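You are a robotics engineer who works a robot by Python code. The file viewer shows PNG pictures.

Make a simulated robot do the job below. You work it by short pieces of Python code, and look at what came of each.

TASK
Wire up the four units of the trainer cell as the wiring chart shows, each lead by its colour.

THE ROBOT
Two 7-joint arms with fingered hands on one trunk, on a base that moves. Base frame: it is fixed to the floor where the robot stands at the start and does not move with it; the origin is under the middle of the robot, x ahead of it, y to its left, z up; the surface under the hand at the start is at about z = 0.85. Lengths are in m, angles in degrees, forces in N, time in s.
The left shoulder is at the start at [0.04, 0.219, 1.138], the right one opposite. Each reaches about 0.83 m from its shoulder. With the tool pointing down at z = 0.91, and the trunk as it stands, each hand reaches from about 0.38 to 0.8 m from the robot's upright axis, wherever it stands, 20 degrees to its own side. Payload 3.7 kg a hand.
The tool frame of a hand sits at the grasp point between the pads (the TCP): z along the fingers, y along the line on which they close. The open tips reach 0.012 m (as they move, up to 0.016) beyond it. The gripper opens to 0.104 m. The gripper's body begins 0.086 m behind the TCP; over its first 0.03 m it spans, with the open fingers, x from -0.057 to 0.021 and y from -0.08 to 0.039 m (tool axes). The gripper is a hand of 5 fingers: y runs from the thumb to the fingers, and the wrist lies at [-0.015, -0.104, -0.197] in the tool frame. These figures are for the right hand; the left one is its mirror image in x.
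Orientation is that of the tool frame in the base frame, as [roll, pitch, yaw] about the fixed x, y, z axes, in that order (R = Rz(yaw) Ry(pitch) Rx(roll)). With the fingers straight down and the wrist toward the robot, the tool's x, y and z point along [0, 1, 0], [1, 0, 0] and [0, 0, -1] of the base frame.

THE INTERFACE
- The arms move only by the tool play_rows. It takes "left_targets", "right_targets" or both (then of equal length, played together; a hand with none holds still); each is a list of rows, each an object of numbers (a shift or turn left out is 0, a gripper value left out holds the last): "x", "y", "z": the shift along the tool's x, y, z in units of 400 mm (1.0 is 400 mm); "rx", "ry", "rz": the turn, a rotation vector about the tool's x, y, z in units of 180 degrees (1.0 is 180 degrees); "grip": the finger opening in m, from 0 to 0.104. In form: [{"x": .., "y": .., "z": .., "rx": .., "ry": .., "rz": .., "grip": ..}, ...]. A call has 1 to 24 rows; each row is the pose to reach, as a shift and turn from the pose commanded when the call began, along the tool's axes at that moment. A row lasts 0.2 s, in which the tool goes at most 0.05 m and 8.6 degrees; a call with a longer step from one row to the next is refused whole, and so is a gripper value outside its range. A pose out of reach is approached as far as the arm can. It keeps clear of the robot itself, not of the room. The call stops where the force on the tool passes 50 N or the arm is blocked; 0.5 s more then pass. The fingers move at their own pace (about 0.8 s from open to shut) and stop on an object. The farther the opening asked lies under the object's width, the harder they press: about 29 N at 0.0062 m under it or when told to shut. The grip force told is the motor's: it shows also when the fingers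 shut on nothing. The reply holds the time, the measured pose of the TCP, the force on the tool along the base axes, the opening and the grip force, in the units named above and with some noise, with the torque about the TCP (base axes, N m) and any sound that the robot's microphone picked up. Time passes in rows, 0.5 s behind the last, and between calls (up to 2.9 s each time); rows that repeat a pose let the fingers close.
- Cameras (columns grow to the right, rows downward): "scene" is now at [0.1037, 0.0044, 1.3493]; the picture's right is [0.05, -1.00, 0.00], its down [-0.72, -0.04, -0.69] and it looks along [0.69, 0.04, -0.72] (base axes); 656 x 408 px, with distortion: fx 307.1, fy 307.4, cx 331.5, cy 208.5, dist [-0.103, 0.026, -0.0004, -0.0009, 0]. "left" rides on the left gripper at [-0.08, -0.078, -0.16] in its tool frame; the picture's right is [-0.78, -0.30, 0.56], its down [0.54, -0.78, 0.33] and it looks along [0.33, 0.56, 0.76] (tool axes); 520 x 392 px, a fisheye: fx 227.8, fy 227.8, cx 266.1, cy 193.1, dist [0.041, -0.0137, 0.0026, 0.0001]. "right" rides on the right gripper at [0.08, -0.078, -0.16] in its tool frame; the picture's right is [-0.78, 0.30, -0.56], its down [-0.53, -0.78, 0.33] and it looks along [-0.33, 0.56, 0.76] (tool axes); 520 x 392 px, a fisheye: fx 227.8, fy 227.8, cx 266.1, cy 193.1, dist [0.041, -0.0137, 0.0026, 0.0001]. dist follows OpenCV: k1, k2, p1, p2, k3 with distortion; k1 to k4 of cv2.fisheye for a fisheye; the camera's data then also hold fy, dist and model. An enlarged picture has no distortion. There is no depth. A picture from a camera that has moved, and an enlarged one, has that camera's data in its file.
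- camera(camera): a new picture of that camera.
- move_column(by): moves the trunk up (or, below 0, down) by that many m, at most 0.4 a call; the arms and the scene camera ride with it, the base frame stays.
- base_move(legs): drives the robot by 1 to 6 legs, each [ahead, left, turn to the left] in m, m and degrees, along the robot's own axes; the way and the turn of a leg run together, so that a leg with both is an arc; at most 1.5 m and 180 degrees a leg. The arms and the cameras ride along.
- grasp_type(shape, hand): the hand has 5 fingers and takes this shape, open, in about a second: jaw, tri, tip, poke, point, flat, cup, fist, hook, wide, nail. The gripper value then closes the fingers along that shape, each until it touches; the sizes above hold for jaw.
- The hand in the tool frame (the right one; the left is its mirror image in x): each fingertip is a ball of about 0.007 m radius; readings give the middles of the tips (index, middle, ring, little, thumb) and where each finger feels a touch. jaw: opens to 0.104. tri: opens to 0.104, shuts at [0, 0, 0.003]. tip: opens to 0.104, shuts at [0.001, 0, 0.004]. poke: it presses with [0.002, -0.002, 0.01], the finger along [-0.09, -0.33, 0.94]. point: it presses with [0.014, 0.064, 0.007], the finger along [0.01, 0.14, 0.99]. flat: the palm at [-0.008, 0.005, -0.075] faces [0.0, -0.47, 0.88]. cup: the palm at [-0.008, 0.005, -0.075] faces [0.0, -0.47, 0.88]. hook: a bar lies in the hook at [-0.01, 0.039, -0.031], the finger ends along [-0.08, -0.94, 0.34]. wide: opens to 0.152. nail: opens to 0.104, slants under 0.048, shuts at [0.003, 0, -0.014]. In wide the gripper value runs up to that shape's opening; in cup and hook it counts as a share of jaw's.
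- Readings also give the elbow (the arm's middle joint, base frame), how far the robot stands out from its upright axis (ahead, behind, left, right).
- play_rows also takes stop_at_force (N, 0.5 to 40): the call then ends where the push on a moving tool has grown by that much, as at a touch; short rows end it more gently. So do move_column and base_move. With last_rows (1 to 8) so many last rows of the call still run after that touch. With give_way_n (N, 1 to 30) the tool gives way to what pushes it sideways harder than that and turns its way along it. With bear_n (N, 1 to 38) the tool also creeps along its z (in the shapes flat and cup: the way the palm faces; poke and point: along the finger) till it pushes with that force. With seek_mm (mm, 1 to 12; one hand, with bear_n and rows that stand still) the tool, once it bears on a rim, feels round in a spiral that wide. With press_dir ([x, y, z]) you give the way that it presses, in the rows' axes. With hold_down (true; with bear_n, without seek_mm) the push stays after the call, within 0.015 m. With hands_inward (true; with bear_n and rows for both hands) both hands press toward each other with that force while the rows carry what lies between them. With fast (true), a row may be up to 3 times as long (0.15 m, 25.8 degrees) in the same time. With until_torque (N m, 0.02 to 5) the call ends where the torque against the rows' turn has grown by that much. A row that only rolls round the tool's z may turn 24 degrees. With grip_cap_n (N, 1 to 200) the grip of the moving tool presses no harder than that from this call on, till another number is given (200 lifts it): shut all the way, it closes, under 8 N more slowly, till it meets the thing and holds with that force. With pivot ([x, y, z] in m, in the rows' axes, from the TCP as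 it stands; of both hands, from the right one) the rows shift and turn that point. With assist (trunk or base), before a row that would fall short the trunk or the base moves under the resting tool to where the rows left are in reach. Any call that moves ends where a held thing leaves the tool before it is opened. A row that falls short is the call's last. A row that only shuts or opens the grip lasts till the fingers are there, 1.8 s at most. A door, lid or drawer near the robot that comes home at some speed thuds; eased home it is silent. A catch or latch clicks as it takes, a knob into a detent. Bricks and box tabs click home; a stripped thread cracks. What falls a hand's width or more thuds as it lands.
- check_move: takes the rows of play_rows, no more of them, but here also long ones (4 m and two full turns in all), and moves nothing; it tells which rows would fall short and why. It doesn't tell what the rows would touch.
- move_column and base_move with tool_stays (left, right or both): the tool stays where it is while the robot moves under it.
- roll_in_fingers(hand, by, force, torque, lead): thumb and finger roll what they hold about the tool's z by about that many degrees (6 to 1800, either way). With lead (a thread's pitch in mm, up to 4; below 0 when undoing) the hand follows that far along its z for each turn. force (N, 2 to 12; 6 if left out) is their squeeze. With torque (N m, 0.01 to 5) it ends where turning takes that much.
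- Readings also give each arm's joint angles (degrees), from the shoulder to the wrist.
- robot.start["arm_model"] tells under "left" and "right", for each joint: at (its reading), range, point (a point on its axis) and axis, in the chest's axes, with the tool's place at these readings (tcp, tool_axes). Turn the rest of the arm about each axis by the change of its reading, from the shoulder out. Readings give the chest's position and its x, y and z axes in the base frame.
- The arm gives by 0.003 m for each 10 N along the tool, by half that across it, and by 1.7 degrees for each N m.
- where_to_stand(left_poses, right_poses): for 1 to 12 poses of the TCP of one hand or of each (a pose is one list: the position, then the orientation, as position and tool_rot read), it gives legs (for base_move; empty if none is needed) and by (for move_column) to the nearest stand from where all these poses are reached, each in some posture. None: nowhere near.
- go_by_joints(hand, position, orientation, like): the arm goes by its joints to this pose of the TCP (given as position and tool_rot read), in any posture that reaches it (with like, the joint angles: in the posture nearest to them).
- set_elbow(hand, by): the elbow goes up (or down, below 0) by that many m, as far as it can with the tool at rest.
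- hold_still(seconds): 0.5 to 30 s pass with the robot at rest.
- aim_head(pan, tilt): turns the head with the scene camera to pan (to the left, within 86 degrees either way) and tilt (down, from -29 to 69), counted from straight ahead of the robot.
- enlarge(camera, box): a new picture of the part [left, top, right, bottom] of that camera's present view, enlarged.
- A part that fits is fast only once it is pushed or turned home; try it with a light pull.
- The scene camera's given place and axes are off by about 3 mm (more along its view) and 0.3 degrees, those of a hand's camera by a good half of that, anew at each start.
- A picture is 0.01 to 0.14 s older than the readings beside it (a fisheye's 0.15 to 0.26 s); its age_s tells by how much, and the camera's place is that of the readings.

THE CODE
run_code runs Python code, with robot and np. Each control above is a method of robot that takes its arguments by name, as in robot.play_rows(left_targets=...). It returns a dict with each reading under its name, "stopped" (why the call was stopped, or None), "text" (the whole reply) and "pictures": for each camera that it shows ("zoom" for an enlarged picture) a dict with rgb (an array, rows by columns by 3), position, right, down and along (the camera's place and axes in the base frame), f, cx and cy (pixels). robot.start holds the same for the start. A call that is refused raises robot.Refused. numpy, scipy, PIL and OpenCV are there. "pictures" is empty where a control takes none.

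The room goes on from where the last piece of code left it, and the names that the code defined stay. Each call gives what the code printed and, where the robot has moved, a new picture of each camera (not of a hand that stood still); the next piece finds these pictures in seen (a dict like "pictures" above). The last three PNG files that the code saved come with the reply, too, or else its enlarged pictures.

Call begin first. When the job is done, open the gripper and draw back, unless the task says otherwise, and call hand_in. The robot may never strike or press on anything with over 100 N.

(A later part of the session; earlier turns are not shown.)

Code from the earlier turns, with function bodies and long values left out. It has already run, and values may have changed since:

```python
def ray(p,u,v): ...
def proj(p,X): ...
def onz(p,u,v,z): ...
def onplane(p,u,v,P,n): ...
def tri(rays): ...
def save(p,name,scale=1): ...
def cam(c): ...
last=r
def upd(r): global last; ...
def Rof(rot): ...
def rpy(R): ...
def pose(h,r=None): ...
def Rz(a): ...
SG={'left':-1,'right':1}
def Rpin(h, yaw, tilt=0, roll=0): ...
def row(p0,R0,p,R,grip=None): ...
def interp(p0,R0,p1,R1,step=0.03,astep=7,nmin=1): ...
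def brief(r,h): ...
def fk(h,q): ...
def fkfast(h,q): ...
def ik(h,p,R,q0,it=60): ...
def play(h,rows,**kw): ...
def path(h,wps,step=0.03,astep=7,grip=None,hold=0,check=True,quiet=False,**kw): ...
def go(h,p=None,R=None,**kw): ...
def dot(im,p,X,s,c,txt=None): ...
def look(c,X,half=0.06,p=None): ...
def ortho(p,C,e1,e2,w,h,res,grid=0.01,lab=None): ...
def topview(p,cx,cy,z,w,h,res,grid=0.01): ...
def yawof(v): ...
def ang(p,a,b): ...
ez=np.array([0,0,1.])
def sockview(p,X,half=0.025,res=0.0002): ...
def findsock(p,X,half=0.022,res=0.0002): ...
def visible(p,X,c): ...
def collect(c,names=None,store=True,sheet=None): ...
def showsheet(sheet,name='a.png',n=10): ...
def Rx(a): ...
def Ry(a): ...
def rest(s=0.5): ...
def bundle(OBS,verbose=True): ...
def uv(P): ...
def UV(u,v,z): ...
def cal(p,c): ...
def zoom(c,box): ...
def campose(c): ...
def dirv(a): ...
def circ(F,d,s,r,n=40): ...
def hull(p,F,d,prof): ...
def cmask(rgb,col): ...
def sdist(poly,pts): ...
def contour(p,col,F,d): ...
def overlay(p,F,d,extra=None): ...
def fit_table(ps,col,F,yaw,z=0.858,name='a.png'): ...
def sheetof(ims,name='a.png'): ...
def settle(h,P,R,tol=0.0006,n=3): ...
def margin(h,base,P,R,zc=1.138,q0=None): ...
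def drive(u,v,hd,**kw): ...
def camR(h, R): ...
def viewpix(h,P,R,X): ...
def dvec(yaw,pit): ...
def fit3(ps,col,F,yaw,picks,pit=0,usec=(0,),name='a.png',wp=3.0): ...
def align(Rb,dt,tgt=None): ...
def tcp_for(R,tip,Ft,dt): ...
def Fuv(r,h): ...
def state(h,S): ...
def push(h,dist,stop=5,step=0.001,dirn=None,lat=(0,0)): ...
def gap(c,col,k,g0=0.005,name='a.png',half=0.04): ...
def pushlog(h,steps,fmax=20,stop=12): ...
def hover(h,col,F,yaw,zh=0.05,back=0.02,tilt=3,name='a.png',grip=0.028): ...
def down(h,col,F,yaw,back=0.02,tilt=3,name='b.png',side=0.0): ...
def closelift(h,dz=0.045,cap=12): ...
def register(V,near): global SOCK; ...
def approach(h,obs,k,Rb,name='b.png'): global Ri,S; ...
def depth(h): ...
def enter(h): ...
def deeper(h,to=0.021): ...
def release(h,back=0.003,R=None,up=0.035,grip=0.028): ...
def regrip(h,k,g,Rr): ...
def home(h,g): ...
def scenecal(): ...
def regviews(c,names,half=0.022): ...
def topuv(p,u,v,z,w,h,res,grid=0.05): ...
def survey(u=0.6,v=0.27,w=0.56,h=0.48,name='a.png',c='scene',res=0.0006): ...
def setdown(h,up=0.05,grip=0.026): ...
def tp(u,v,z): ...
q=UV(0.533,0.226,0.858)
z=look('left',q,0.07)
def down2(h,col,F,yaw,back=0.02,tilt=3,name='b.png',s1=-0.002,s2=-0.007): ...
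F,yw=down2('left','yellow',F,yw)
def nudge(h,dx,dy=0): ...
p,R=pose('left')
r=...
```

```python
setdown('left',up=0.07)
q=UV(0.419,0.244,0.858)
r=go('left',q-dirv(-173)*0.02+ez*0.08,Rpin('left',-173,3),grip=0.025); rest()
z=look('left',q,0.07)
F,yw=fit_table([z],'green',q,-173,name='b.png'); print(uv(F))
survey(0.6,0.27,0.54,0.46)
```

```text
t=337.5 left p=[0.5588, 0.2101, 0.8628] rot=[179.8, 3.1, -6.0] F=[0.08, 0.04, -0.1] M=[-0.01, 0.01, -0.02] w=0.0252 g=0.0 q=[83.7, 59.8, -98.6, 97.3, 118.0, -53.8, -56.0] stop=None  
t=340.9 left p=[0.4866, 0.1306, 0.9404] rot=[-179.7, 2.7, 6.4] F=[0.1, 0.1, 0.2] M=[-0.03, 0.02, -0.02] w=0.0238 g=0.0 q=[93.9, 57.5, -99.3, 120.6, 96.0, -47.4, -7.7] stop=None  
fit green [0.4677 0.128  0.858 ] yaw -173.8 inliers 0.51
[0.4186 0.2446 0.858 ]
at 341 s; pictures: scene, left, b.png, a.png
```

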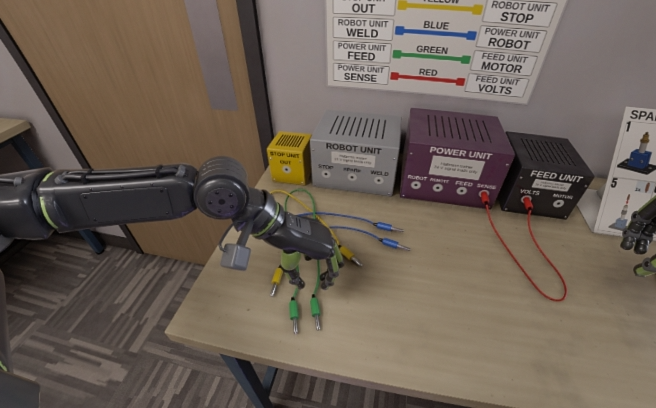

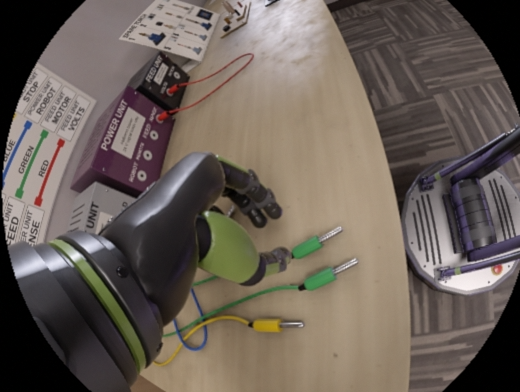

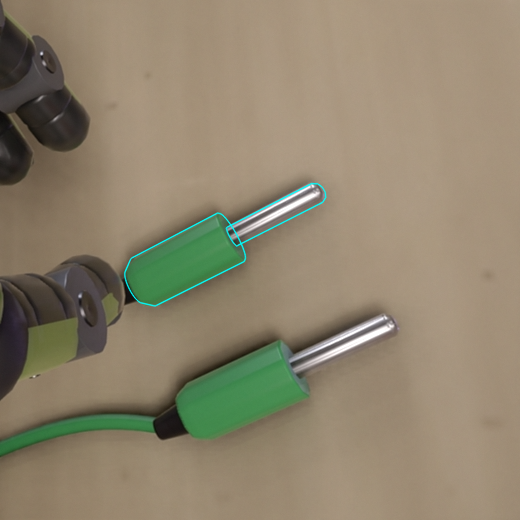

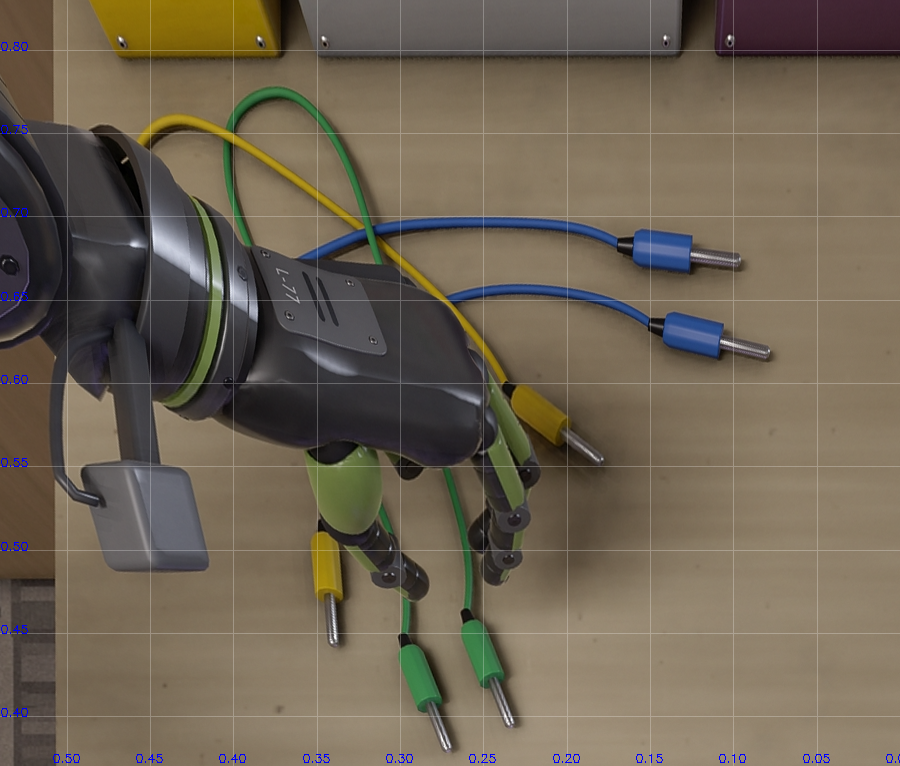

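```python
F,yw=down('left','green',F,yw,side=0.001)
p,R=pose('left'); e=R.T@(F-p)
ok=p[2]<0.8635 and abs(e[1])<0.005 and -0.0225<e[0]<-0.016
print(ok)
if ok:
    r=closelift('left',dz=0.03)
    if r['left_width']>0.008:
        r=path('left',[(UV(0.465,0.22,1.0),Rpin('left',-165,3))],step=0.015,astep=5)
        r=drive(0.16,0.03,-15); brief(r,'left')
        r=upd(robot.aim_head(pan=15,tilt=45))
```

```text
fit green [0.4667 0.1271 0.858 ] yaw -171.6 inliers 0.47
t=346.0 left p=[0.4848, 0.1275, 0.8628] rot=[179.7, 2.9, 5.9] F=[-0.27, 0.09, 3.55] M=[-0.04, -0.04, -0.02] w=0.0255 g=0.0 q=[86.1, 55.2, -105.0, 117.3, 88.4, -38.2, -9.4] stop=None  ['left_touch: [-, [0.0126, 0.0169, 0.0115], -, -, -]']
fit green [0.4664 0.1279 0.858 ] yaw -172.4 inliers 0.5
front in tool mm [-18.   -2.4   5.7] dyaw 1.4
True
t=348.2 left p=[0.4848, 0.1276, 0.8626] rot=[179.8, 3.2, 6.0] F=[0.71, -0.94, 2.56] M=[0.01, -0.06, 0.02] w=0.0084 g=12.1 q=[86.2, 55.3, -105.0, 117.3, 88.5, -38.4, -9.4] stop=None  ['left_touch: [[-0.0089, 0.0058, 0.0045], [0.0102, 0.0071, 0.005], -, -, [-0.0001, -0.0098, 0.004]]']
[[-0.0096, 0.0099, 0.0047], [0.0088, 0.011, 0.0043], [0.0251, -0.0059, -0.0649], [0.0364, -0.0052, -0.0701], [0.0, -0.0153, 0.0032]]
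t=350.4 left p=[0.4845, 0.1279, 0.8935] rot=[179.9, 3.3, 6.0] F=[0.01, 0.18, -0.25] M=[-0.02, 0.01, -0.01] w=0.0089 g=11.6 q=[89.1, 56.3, -102.5, 118.9, 91.8, -42.1, -9.0] stop=None  ['left_touch: [[-0.008, 0.0054, 0.0047], [0.009, 0.0057, 0.0035], -, -, [0.0013, -0.0093, 0.0027]]']
t=352.4 left p=[0.5049, 0.0922, 0.9973] rot=[-179.9, 2.8, 15.3] F=[0.6, 0.5, -0.1] M=[0.0, 0.03, 0.02] w=0.0089 g=11.9 q=[102.0, 50.4, -96.5, 116.9, 96.1, -52.1, 7.9] stop=None  ['left_touch: [[-0.0077, 0.0058, 0.0034], [0.0092, 0.006, 0.0037], -, -, [0.001, -0.0092, 0.0024]]']
base [0.155  0.0278] -15.2 None chest z 1.1535
t=354.4 left p=[0.5889, -0.0343, 0.9968] rot=[-179.8, 2.8, 15.4] F=[0.0, -0.3, -1.0] M=[-0.01, 0.02, 0.0] w=0.0089 g=12.3 q=[102.0, 50.4, -96.5, 116.9, 96.1, -52.1, 8.0] stop=None  ['left_touch: [[-0.0077, 0.0054, 0.0038], [0.0091, 0.0063, 0.0042], -, -, [0.001, -0.0098, 0.0027]]']
at 356 s; pictures: scene, right, left, b.png
```

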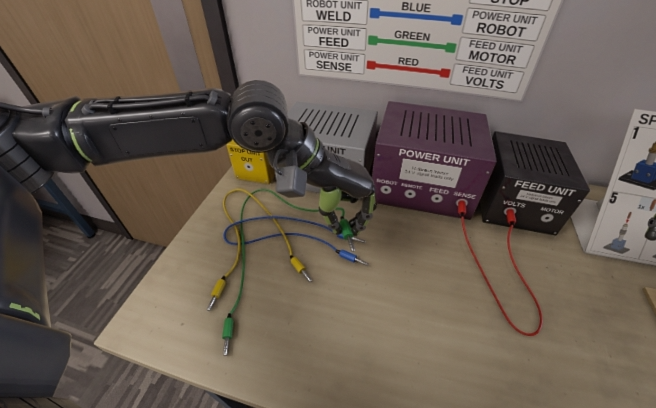

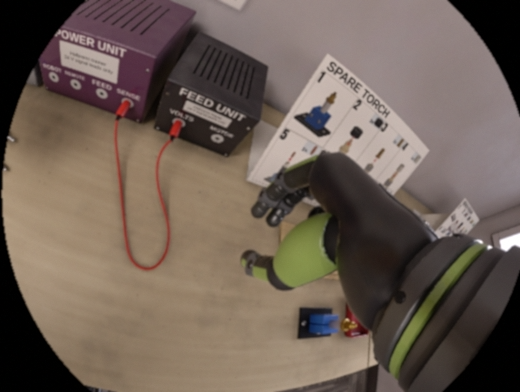

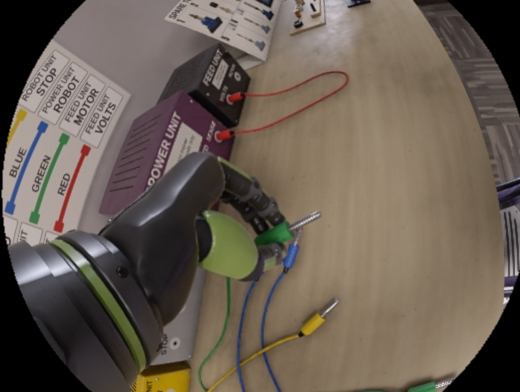

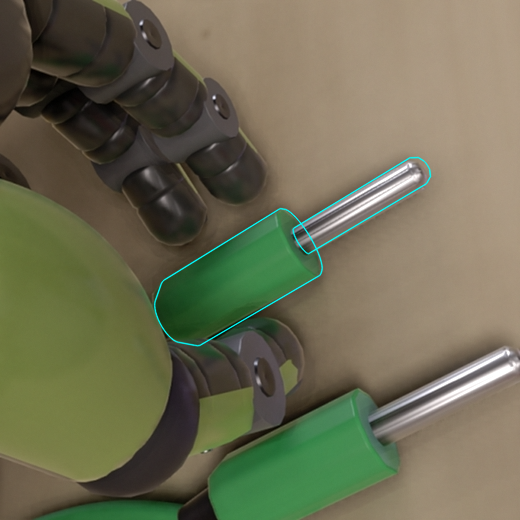

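```python
r=path('left',[(UV(0.68,0.06,0.97),Rpin('left',-138,3)),(UV(0.71,0.02,0.90),Rpin('left',-126,3)),(UV(0.71,0.015,0.875),Rpin('left',-126,3))],step=0.012,astep=5)
rest()
survey(0.62,0.23,0.58,0.46)
```

```text
t=361.0 left p=[0.6893, -0.1705, 0.8755] rot=[-179.9, 3.1, 54.1] F=[0.0, 0.1, 0.6] M=[-0.02, 0.01, 0.0] w=0.0087 g=11.8 q=[89.9, 18.8, -105.4, 88.1, 57.7, -50.9, 64.9] stop=None  ['left_touch: [[-0.0076, 0.006, 0.0035], [0.0098, 0.0067, 0.0039], -, -, [0.0014, -0.0096, 0.0032]]']
at 361 s; pictures: scene, left, a.png
```

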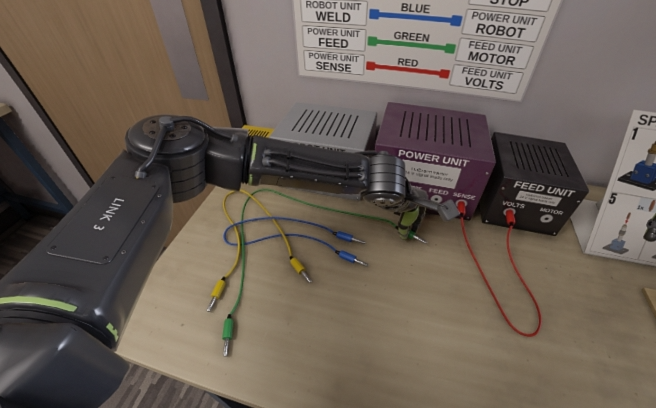

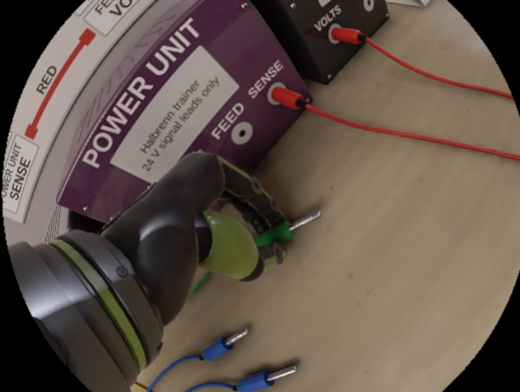

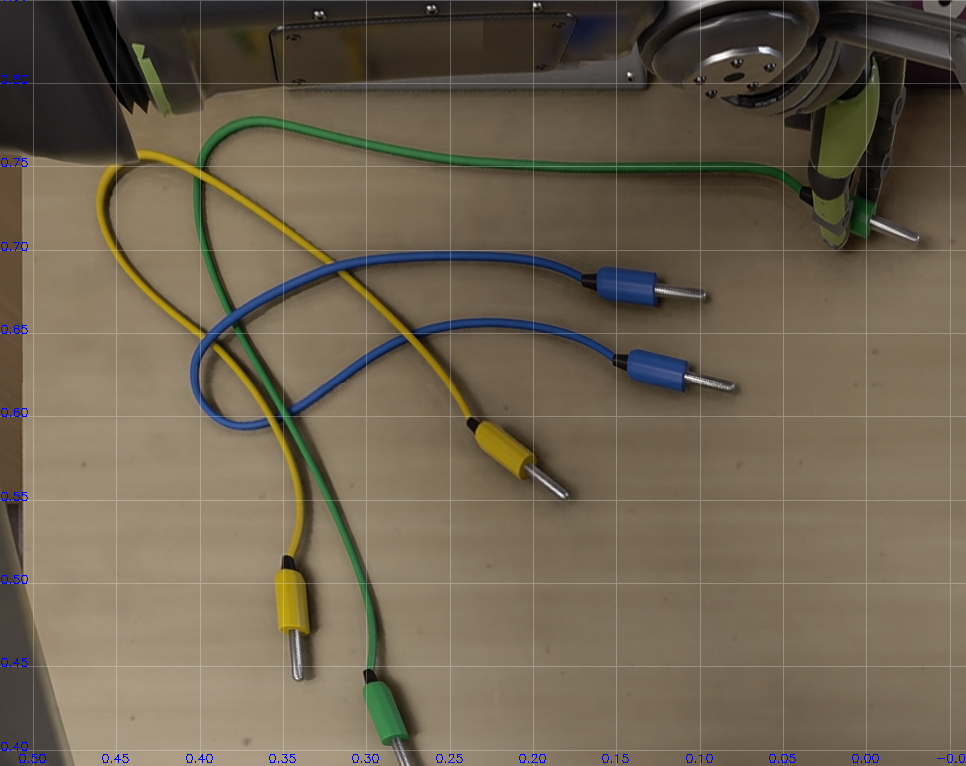

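```python
setdown('left',up=0.07)
q=UV(0.673,0.127,0.858)
F,yw=hover('left','blue',q,-110,zh=0.06,grip=0.026)
F,yw=down('left','blue',F,yw,side=0.001)
def okgrip(h,F):
    p,R=pose(h); e=R.T@(F-p); return p[2]<0.8637 and abs(e[1])<0.0055 and 0.0155<SG[h]*e[0]<0.0225
print(okgrip('left',F))
```

```text
t=364.2 left p=[0.6904, -0.1704, 0.8623] rot=[-179.9, 3.1, 54.1] F=[-0.03, 0.15, 0.01] M=[0.0, -0.01, -0.02] w=0.0247 g=0.0 q=[88.4, 18.5, -105.7, 87.1, 56.2, -50.1, 65.3] stop=None  
fit blue [ 0.6803 -0.0523  0.858 ] yaw -112.7 inliers 0.7
fit blue [ 0.6824 -0.0536  0.858 ] yaw -111.2 inliers 0.61
t=372.9 left p=[0.6924, -0.0361, 0.8627] rot=[179.8, 2.9, 67.0] F=[0.31, 0.23, 3.12] M=[0.02, -0.04, 0.03] w=0.0254 g=0.1 q=[87.4, 39.1, -106.2, 105.6, 46.0, -56.5, 77.0] stop=None  ['left_touch: [-, [0.0139, 0.0189, 0.0121], -, -, [-0.0041, -0.0241, 0.0117]]']
fit blue [ 0.6814 -0.0529  0.858 ] yaw -111.2 inliers 0.58
front in tool mm [-19.5  -3.6   5.7] dyaw 1.5
True
at 373 s; pictures: scene, left, a.png, b.png
```

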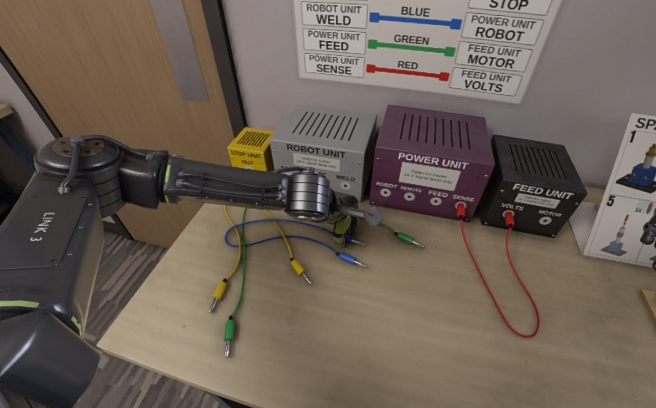

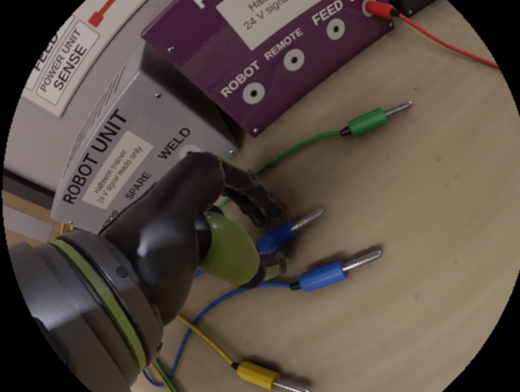

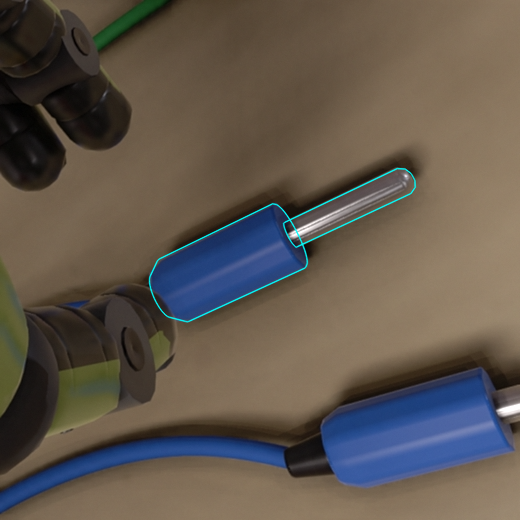

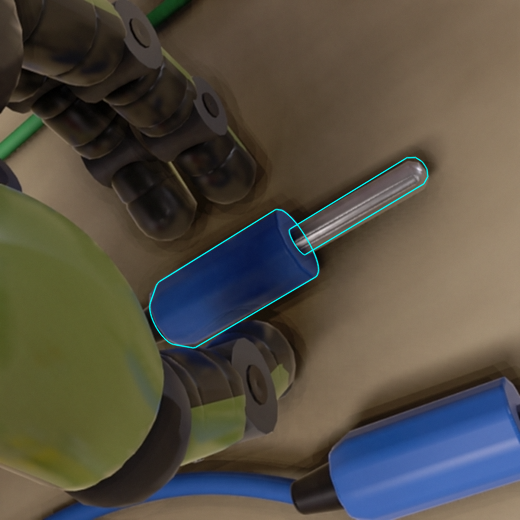

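```python
r=closelift('left',dz=0.03)
if r['left_width']>0.007:
    r=path('left',[(UV(0.655,0.17,0.96),Rpin('left',-125,3)),(UV(0.615,0.225,1.035),Rpin('left',-150,3))],step=0.015,astep=5)
    r=drive(-0.01,0.23,-15); brief(r,'left')
    r=upd(robot.aim_head(pan=12,tilt=42)); rest()
```

```text
t=374.7 left p=[0.6921, -0.0359, 0.8628] rot=[179.9, 2.9, 67.0] F=[0.42, -0.21, 2.17] M=[0.0, -0.04, 0.02] w=0.009 g=11.9 q=[87.4, 39.2, -106.2, 105.7, 46.1, -56.6, 77.0] stop=None  ['left_touch: [[-0.0079, 0.0094, 0.006], [0.0093, 0.0084, 0.0054], -, -, [-0.0006, -0.0083, 0.0033]]']
[[-0.0082, 0.0127, 0.0056], [0.0086, 0.0127, 0.0038], [0.0248, -0.0068, -0.063], [0.0361, -0.0073, -0.0676], [0.0, -0.0132, 0.0029]]
t=376.8 left p=[0.6911, -0.036, 0.8916] rot=[-180.0, 2.9, 67.1] F=[-0.09, -0.21, -0.44] M=[0.01, -0.03, 0.03] w=0.0091 g=12.3 q=[90.4, 40.0, -104.4, 107.3, 50.3, -58.9, 74.8] stop=None  ['left_touch: [[-0.0085, 0.0071, 0.0042], [0.0087, 0.0073, 0.0034], -, -, [0.0003, -0.0086, 0.0029]]']
t=379.9 left p=[0.6517, 0.0571, 1.0358] rot=[180.0, 3.3, 29.8] F=[-0.3, 0.6, 0.5] M=[-0.01, 0.0, 0.0] w=0.0091 g=12.4 q=[106.3, 62.7, -95.8, 111.2, 100.7, -58.2, 4.4] stop=None  ['left_touch: [[-0.008, 0.008, 0.0038], [0.0086, 0.0085, 0.0026], -, -, [0.0002, -0.0079, 0.0025]]']
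base [-0.0159  0.2353] -14.9 None chest z 1.1567
t=382.3 left p=[0.5443, 0.3011, 1.0353] rot=[179.8, 3.2, 29.9] F=[0.4, -0.4, -0.2] M=[0.0, 0.03, -0.04] w=0.0096 g=11.6 q=[106.3, 62.8, -95.8, 111.4, 100.4, -58.1, 4.7] stop=None  ['left_touch: [[-0.0085, 0.0078, 0.0047], [0.0082, 0.009, 0.0025], -, -, [-0.0001, -0.0084, 0.0029]]']
at 384 s; pictures: scene, right, left
```

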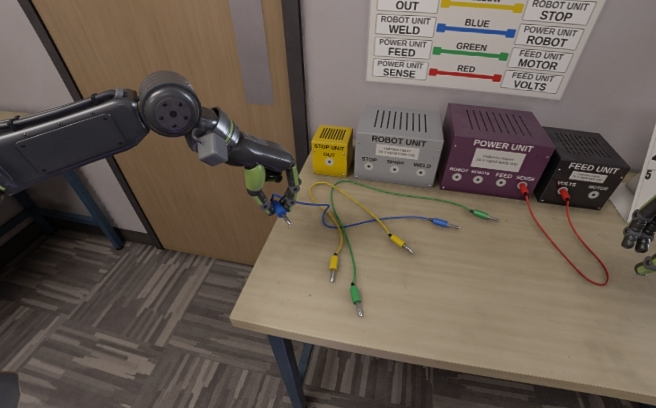

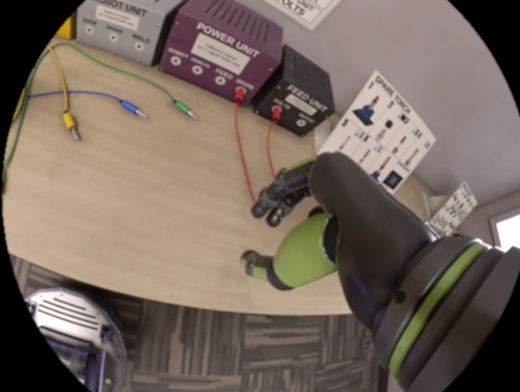

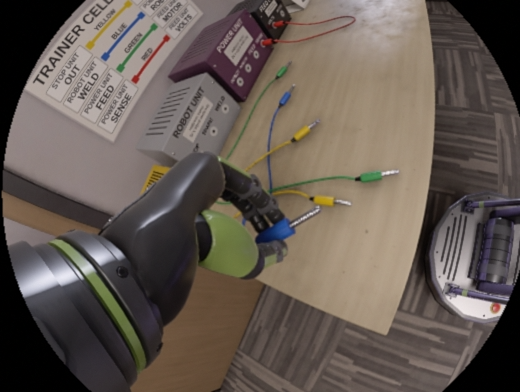

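```python
r=path('left',[(UV(0.42,0.53,0.99),Rpin('left',-170,3)),(UV(0.375,0.49,0.92),Rpin('left',-185,3))],step=0.012,astep=5); rest()
z=look('scene',UV(0.55,0.38,0.87),0.16); save(z,'a.png',1.5)
```

```text
t=387.9 left p=[0.4873, 0.3759, 0.9188] rot=[179.9, 3.2, -4.9] F=[-0.5, -0.2, -0.5] M=[0.0, 0.0, 0.01] w=0.0096 g=12.0 q=[87.2, 73.7, -95.4, 110.5, 117.3, -59.4, -52.2] stop=None  ['left_touch: [[-0.0089, 0.0079, 0.0036], [0.0089, 0.0086, 0.0025], -, -, [-0.0012, -0.0084, 0.0027]]']
at 389 s; pictures: scene, left, a.png
```

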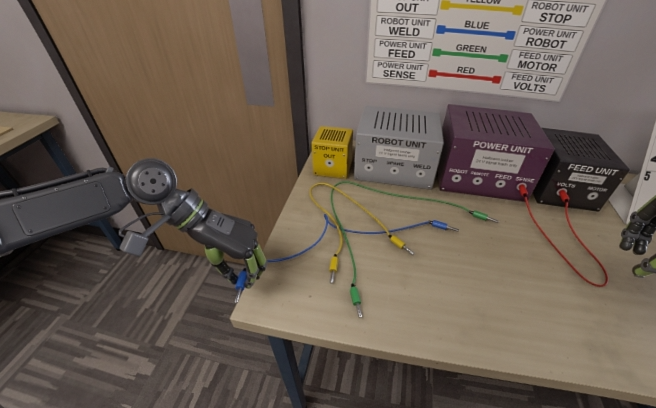

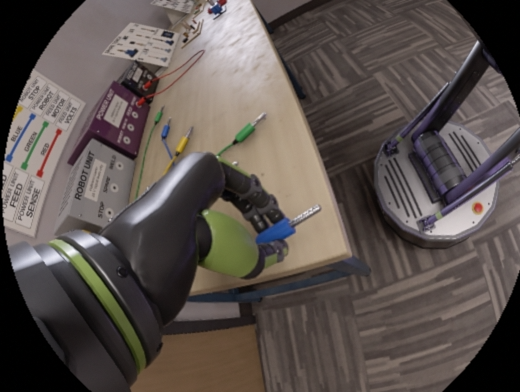

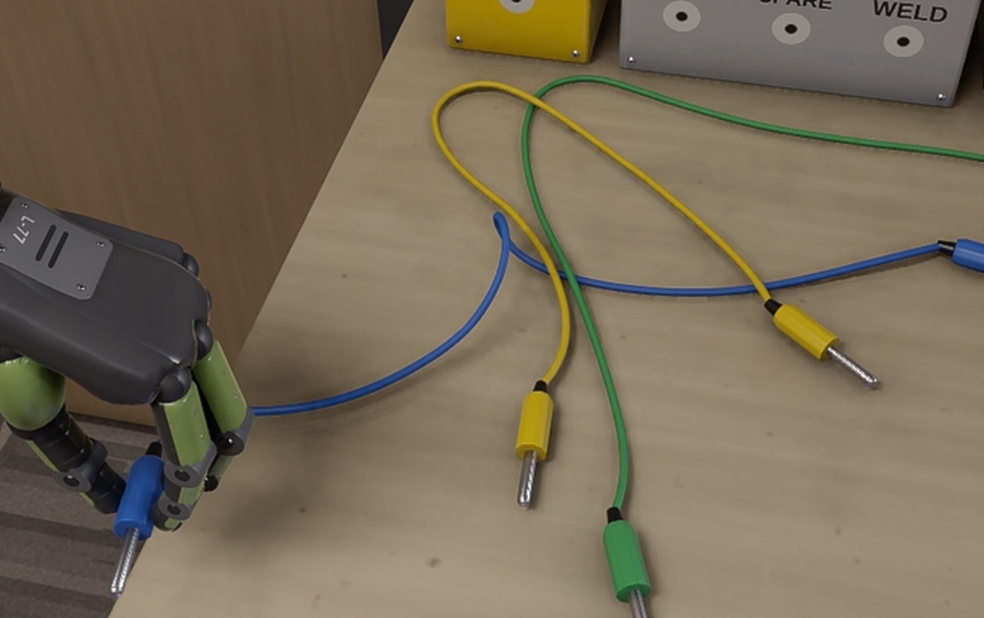

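```python
r=path('left',[(UV(0.378,0.45,0.885),Rpin('left',-190,3))],step=0.008,astep=4)
p,R=pose('left'); p[2]=0.862
r=go('left',p,None,step=0.005,stop_at_force=2.5,check=False,quiet=True)
r=play('left',[{'grip':0.028}]*3); rest(1.5)
p,R=pose('left')
z=look('left',p+R@[-0.015,0,0],0.05); F,yw=fit_table([z],'blue',p+R@[-0.02,0,0.004],-190,name='b.png'); print((R.T@(F-p)*1000).round(1),last.get('left_touch'))
z=look('scene',UV(0.55,0.38,0.87),0.16); save(z,'a.png',1.5)
```

```text
t=390.4 left p=[0.4816, 0.3373, 0.8872] rot=[-179.8, 3.0, -10.2] F=[0.3, -0.2, 0.3] M=[-0.02, 0.01, 0.01] w=0.0096 g=11.7 q=[89.2, 66.3, -102.2, 109.6, 116.9, -54.4, -53.6] stop=None  ['left_touch: [[-0.0091, 0.0079, 0.0049], [0.0085, 0.0077, 0.0028], -, -, [-0.0003, -0.0084, 0.0027]]']
t=392.5 left p=[0.4827, 0.3387, 0.8629] rot=[-179.8, 3.0, -10.1] F=[-0.2, -0.7, 1.1] M=[-0.01, 0.01, -0.02] w=0.0096 g=12.1 q=[85.8, 65.5, -102.6, 108.1, 115.9, -52.0, -55.7] stop=stopped in row 6 (left hand): the force on the tool changed by as much as was asked; the commanded pose now lies on the row's line, as far along as the tool got ["stopped in row 6 (left hand): the force on the tool changed by as much as was asked; the commanded pose now lies on the row's line, as far along as the tool got"] ['left_touch: [[-0.0097, 0.0077, 0.0048], [0.0075, 0.0076, 0.0023], -, -, [-0.001, -0.0077, 0.0042]]']
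fit blue [0.4657 0.3447 0.858 ] yaw -193.7 inliers 0.51
[-16.6  -3.    5.4] [None, [0.0132, 0.0185, 0.012], None, None, None]
at 396 s; pictures: scene, left, b.png, a.png
```

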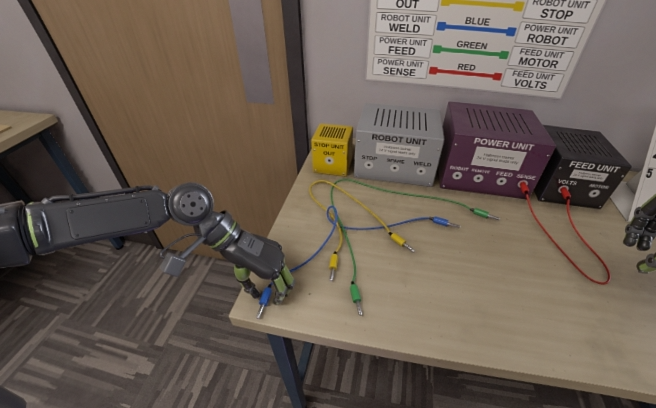

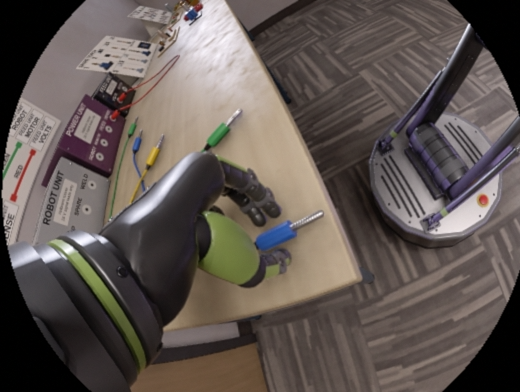

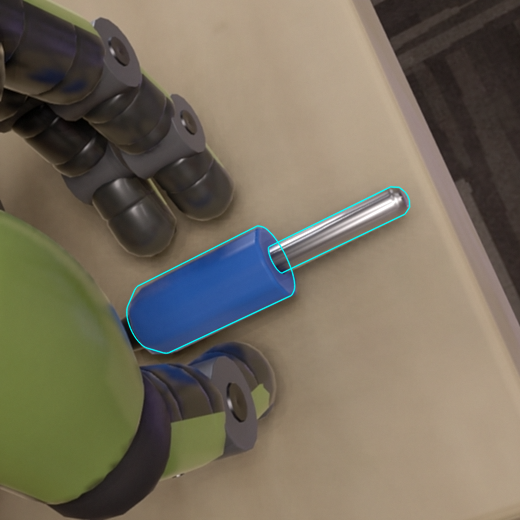

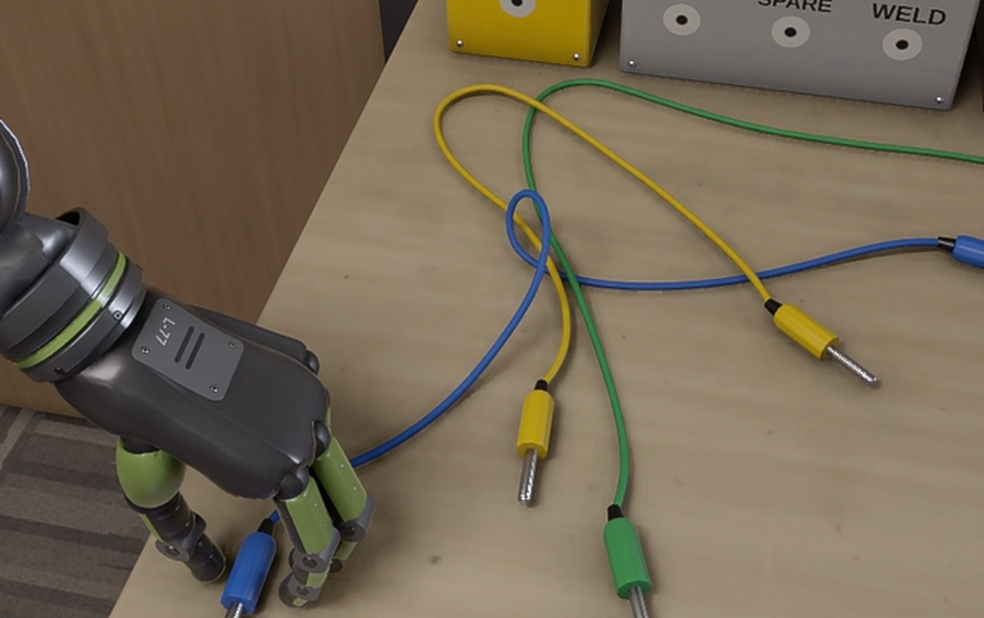

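```python
p,R=pose('left')
r=go('left',p+ez*0.025,None,step=0.006,check=False); rest(1.5)
z=look('left',F,0.05); F2,yw2=fit_table([z],'blue',F,yw,name=None); print(uv(F),uv(F2))
r=go('left',p+ez*0.10,None,step=0.015)
r=go('left',UV(0.46,0.56,1.08),Rpin('left',-150,3))
r=drive(0.08,0.17,-15); r=upd(robot.aim_head(pan=15,tilt=46)); rest()
survey(0.57,0.23,0.62,0.52)
```

```text
t=397.2 left p=[0.4838, 0.3395, 0.8881] rot=[-179.9, 2.9, -10.0] F=[-0.5, -0.6, 0.1] M=[-0.03, 0.01, -0.02] w=0.0273 g=0.0 q=[88.0, 66.5, -100.7, 109.1, 116.7, -55.1, -53.9] stop=None  
fit blue [0.4656 0.3439 0.858 ] yaw -191.2 inliers 0.54
[0.3606 0.4535 0.858 ] [0.3608 0.4527 0.858 ]
t=400.2 left p=[0.4808, 0.3374, 0.9618] rot=[-179.8, 3.0, -10.1] F=[0.0, 0.0, 0.5] M=[0.0, 0.01, -0.01] w=0.0273 g=0.0 q=[94.8, 67.7, -94.8, 111.3, 120.0, -64.2, -47.5] stop=None  
t=402.9 left p=[0.5885, 0.4186, 1.0796] rot=[179.8, 2.7, 29.9] F=[-1.1, 0.2, -0.3] M=[0.01, 0.0, 0.01] w=0.0273 g=0.1 q=[107.8, 71.6, -89.8, 96.2, 111.9, -71.9, -18.6] stop=None  
base [0.0813 0.1777] -15.1 None chest z 1.155
at 406 s; pictures: scene, right, left, a.png
```

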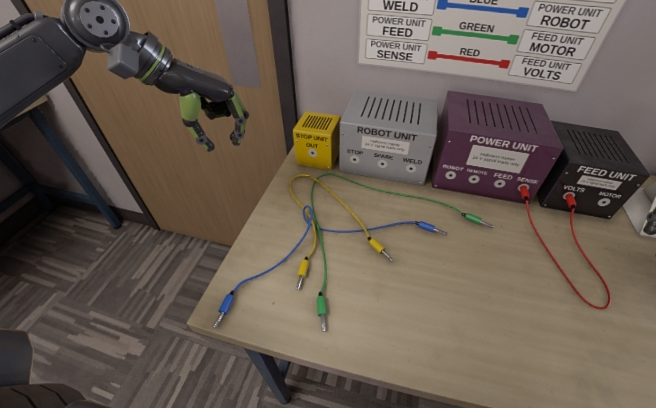

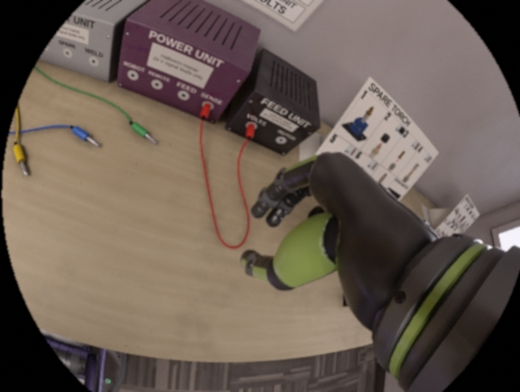

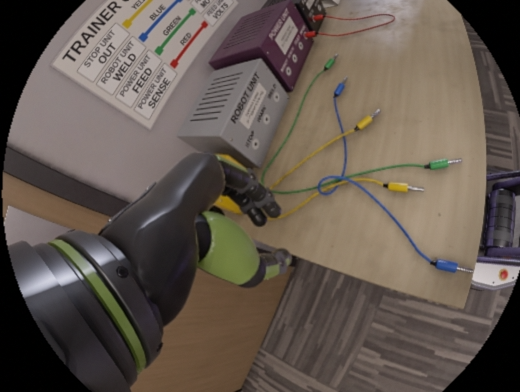

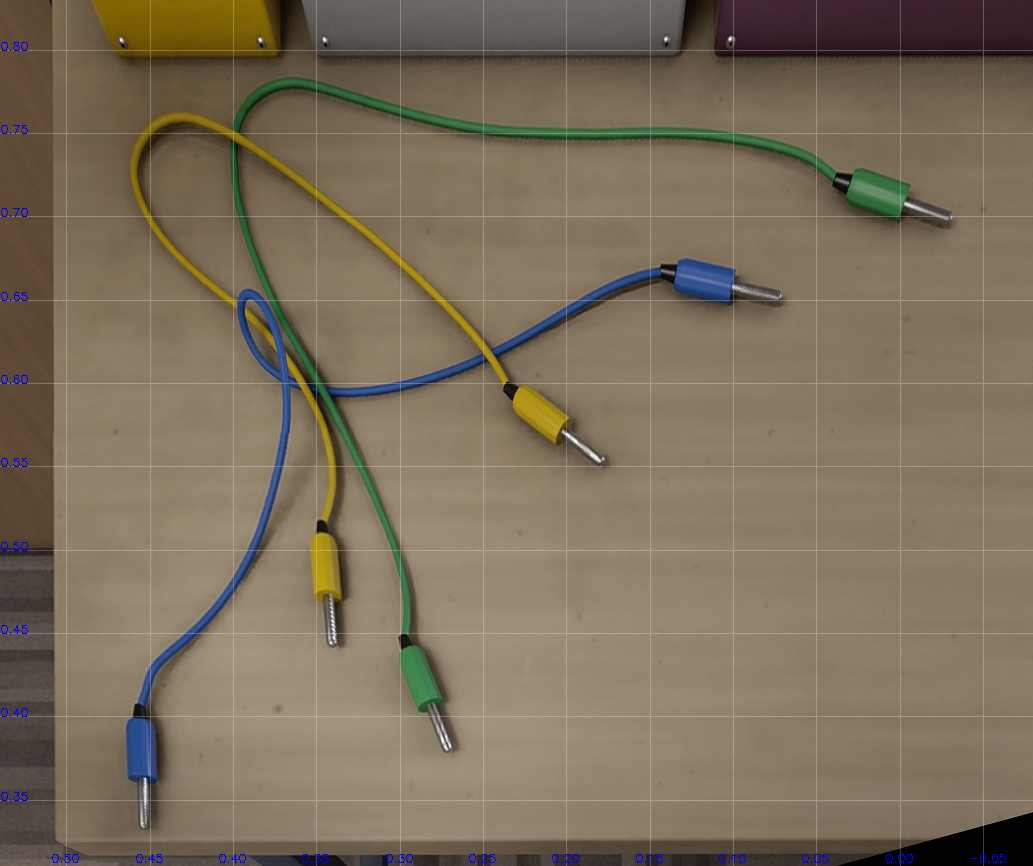

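```python
q=UV(0.567,0.203,0.858)
r=go('left',UV(0.58,0.25,1.0),Rpin('left',-143,3),grip=0.027)
F,yw=hover('left','yellow',q,-143,zh=0.06,grip=0.027)
F,yw=down('left','yellow',F,yw,side=-0.001)
print(okgrip('left',F))
if okgrip('left',F):
    r=closelift('left',dz=0.04)
```

```text
t=409.2 left p=[0.625, 0.0894, 0.9992] rot=[179.9, 3.1, 37.2] F=[-0.4, 0.2, 0.3] M=[0.0, 0.03, -0.03] w=0.0268 g=0.0 q=[101.4, 41.6, -97.1, 107.0, 81.5, -54.1, 33.7] stop=None  
fit yellow [0.6001 0.0475 0.858 ] yaw -143.4 inliers 0.83
fit yellow [0.6005 0.0481 0.858 ] yaw -142.4 inliers 0.72
t=415.2 left p=[0.6164, 0.0612, 0.8613] rot=[179.8, 3.3, 36.6] F=[0.22, 0.03, 2.75] M=[0.01, -0.01, 0.02] w=0.0271 g=0.0 q=[86.5, 35.1, -104.1, 102.9, 60.0, -42.9, 44.4] stop=None  ['left_touch: [-, [0.0124, 0.0183, 0.0117], -, -, [-0.0041, -0.0246, 0.0115]]']
fit yellow [0.5995 0.0485 0.858 ] yaw -143.0 inliers 0.86
front in tool mm [-20.9   0.1   4.5] dyaw 0.4
True
t=417.0 left p=[0.6168, 0.0611, 0.8614] rot=[179.7, 3.2, 36.6] F=[-0.33, -0.46, 2.59] M=[0.01, -0.01, 0.03] w=0.0095 g=11.8 q=[86.5, 35.1, -104.1, 102.9, 60.0, -42.9, 44.4] stop=None  ['left_touch: [[-0.0094, 0.0052, 0.005], [0.0101, 0.0071, 0.0045], -, -, [-0.0002, -0.0108, 0.0028]]']
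[[-0.0086, 0.011, 0.0048], [0.0092, 0.0121, 0.0043], [0.0246, -0.0069, -0.0624], [0.0357, -0.0082, -0.0666], [-0.0001, -0.0141, 0.0032]]
t=419.4 left p=[0.6164, 0.0609, 0.8994] rot=[179.8, 3.2, 36.6] F=[0.37, 0.44, -0.22] M=[-0.01, 0.04, -0.01] w=0.0091 g=11.6 q=[90.4, 36.0, -102.0, 104.9, 65.2, -46.3, 42.5] stop=None  ['left_touch: [[-0.0086, 0.0062, 0.0045], [0.0092, 0.0068, 0.0036], -, -, [0.0, -0.0083, 0.0027]]']
at 419 s; pictures: scene, left, a.png, b.png
```

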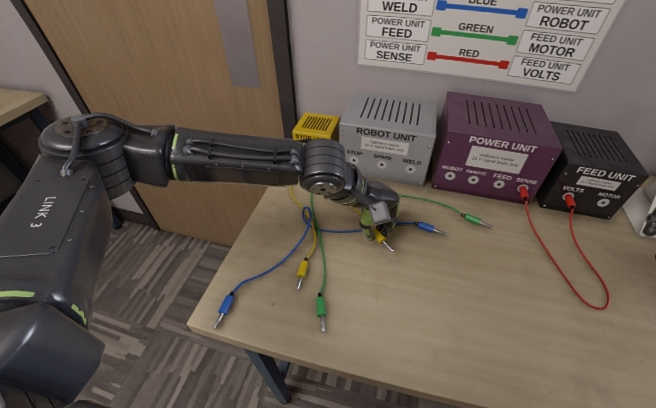

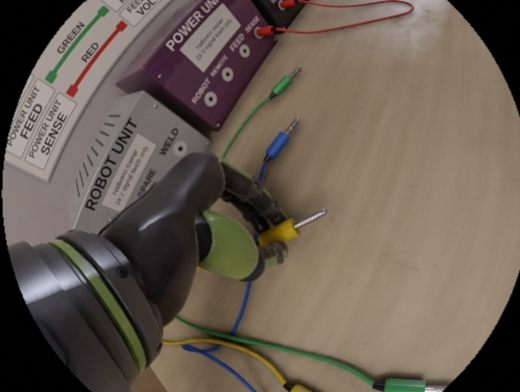

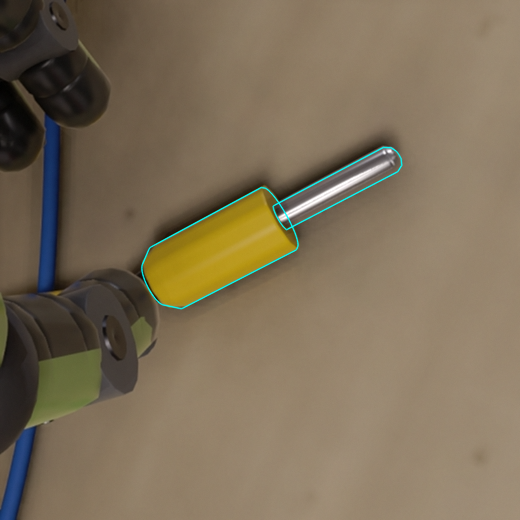

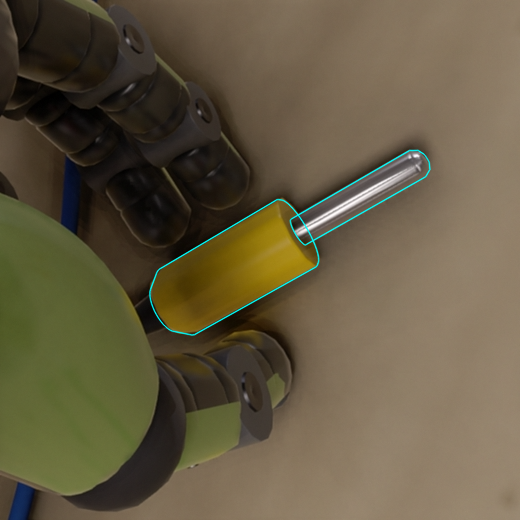

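```python
r=path('left',[(UV(0.64,0.24,0.98),Rpin('left',-110,3))],step=0.015,astep=5)
r=drive(0.2,0.13,-15,tool_stays='left'); brief(r,'left'); rest()
V=regviews('left',['OUT','STOP','SPARE','WELD','ROBOT','REMOTE'])
r=path('left',[(UV(0.68,0.32,1.0),Rpin('left',-65,3))],step=0.015,astep=5); rest()
V+=regviews('left',['OUT','STOP','SPARE','WELD'])
r=upd(robot.aim_head(pan=25,tilt=45)); register(V,'OUT')
```

```text
t=421.4 left p=[0.6798, 0.0675, 0.9834] rot=[-179.8, 3.1, 70.1] F=[-0.2, 0.0, -0.4] M=[0.02, 0.03, -0.01] w=0.0084 g=12.2 q=[100.3, 29.8, -98.1, 97.4, 65.2, -67.9, 70.6] stop=None  ['left_touch: [[-0.009, 0.0057, 0.0054], [0.009, 0.0073, 0.0035], -, -, [-0.0015, -0.0097, 0.0033]]']
base [0.2035 0.1279] -15.3 None chest z 1.1508
t=424.8 left p=[0.6837, 0.0667, 0.984] rot=[-179.8, 3.0, 70.0] F=[0.2, -1.0, 0.0] M=[0.02, 0.02, 0.01] w=0.0083 g=12.1 q=[102.5, 45.7, -97.5, 127.5, 61.6, -75.9, 82.9] stop=None  ['left_touch: [[-0.0081, 0.0059, 0.0054], [0.0095, 0.0073, 0.0037], -, -, [-0.001, -0.0093, 0.0031]]']
t=427.5 left p=[0.739, 0.1323, 0.9995] rot=[-180.0, 2.9, 115.0] F=[0.4, 0.7, -0.1] M=[0.01, -0.01, -0.02] w=0.0078 g=12.3 q=[105.2, 42.5, -97.8, 117.9, 66.0, -99.6, 113.0] stop=None  ['left_touch: [[-0.008, 0.0056, 0.0047], [0.0083, 0.008, 0.0042], -, -, [0.0004, -0.0089, 0.0029]]']
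shift u,v,z,yaw [ 0.73 -0.19 -0.16 -0.16] res [('l', 'SPARE', 1.0), ('l', 'WELD', 0.6), ('l', 'ROBOT', 0.2), ('l', 'REMOTE', 0.1), ('l', 'OUT', 0.5), ('l', 'STOP', 0.3), ('l', 'SPARE', 0.5), ('l', 'WELD', 0.6)]
at 429 s; pictures: scene, right, left, 862_zoom.png, 863_zoom.png, 864_zoom.png
```

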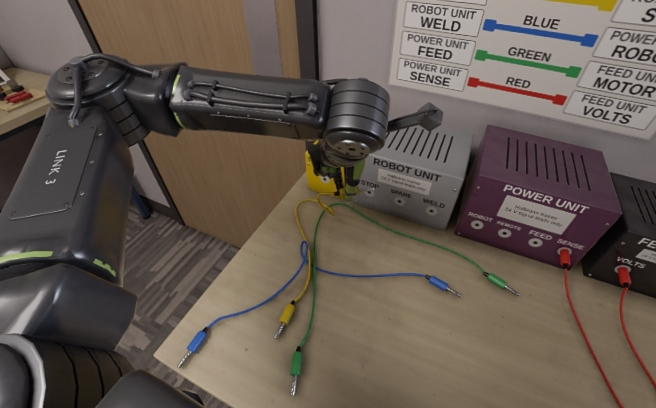

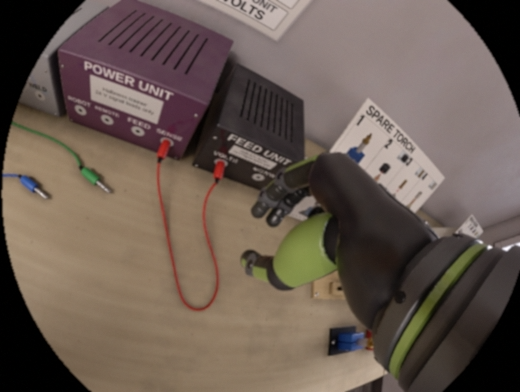

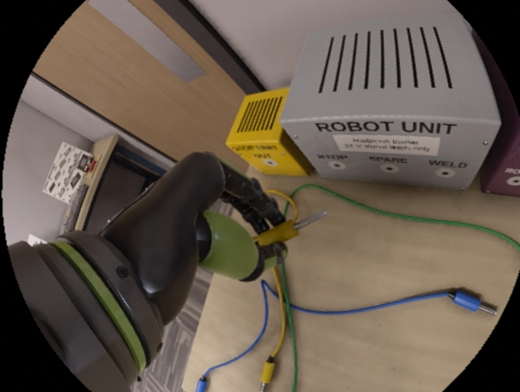

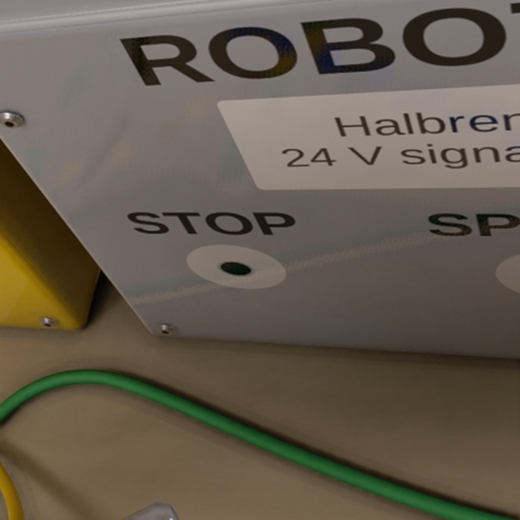

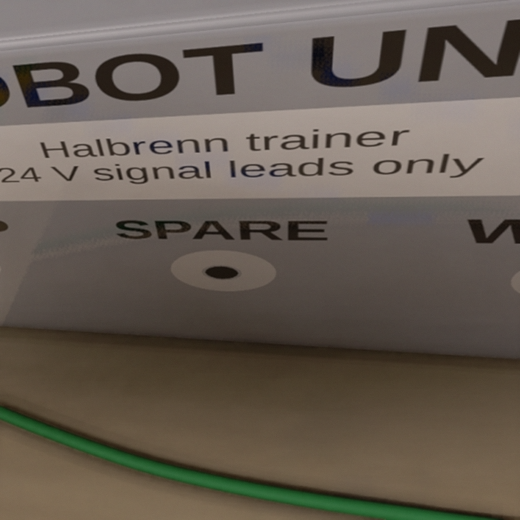

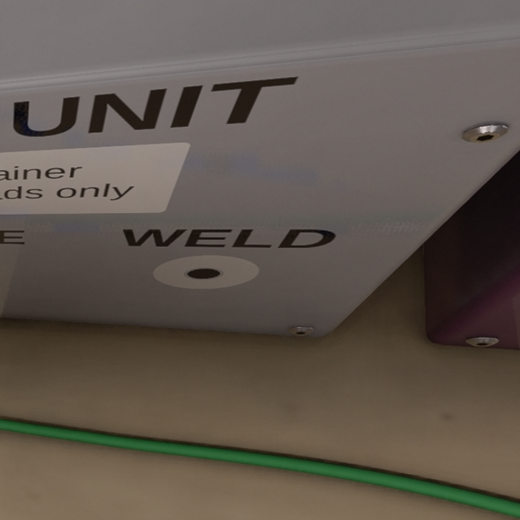

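```python
print(last['left_fingertips'])
r=path('left',[(UV(0.70,0.40,1.0),Rpin('left',-30,3,-6)),(UV(0.70,0.425,0.97),Rpin('left',-15,3,-12))],step=0.012,astep=5); rest()
print(last['left_fingertips'])
z=look('scene',UV(0.68,0.42,0.90),0.14); save(z,'a.png',1.5)
```

```text
[[-0.0093, 0.01, 0.0058], [0.0085, 0.0119, 0.0045], [0.0249, -0.005, -0.0651], [0.0374, -0.0062, -0.0701], [0.0, -0.0159, 0.003]]
t=432.0 left p=[0.7882, 0.2307, 0.9697] rot=[-168.2, 3.1, 165.6] F=[0.0, 0.0, -0.7] M=[0.0, 0.0, -0.02] w=0.008 g=11.7 q=[105.5, 47.7, -104.2, 97.6, 81.0, -102.9, 138.1] stop=None  ['left_touch: [[-0.0095, 0.0053, 0.0042], [0.0086, 0.0071, 0.0044], -, -, [0.0005, -0.0087, 0.0028]]']
[[-0.0093, 0.0096, 0.0035], [0.0085, 0.0119, 0.0045], [0.0249, -0.005, -0.0651], [0.0374, -0.0062, -0.0701], [-0.0006, -0.014, 0.0024]]
at 433 s; pictures: scene, left, a.png
```

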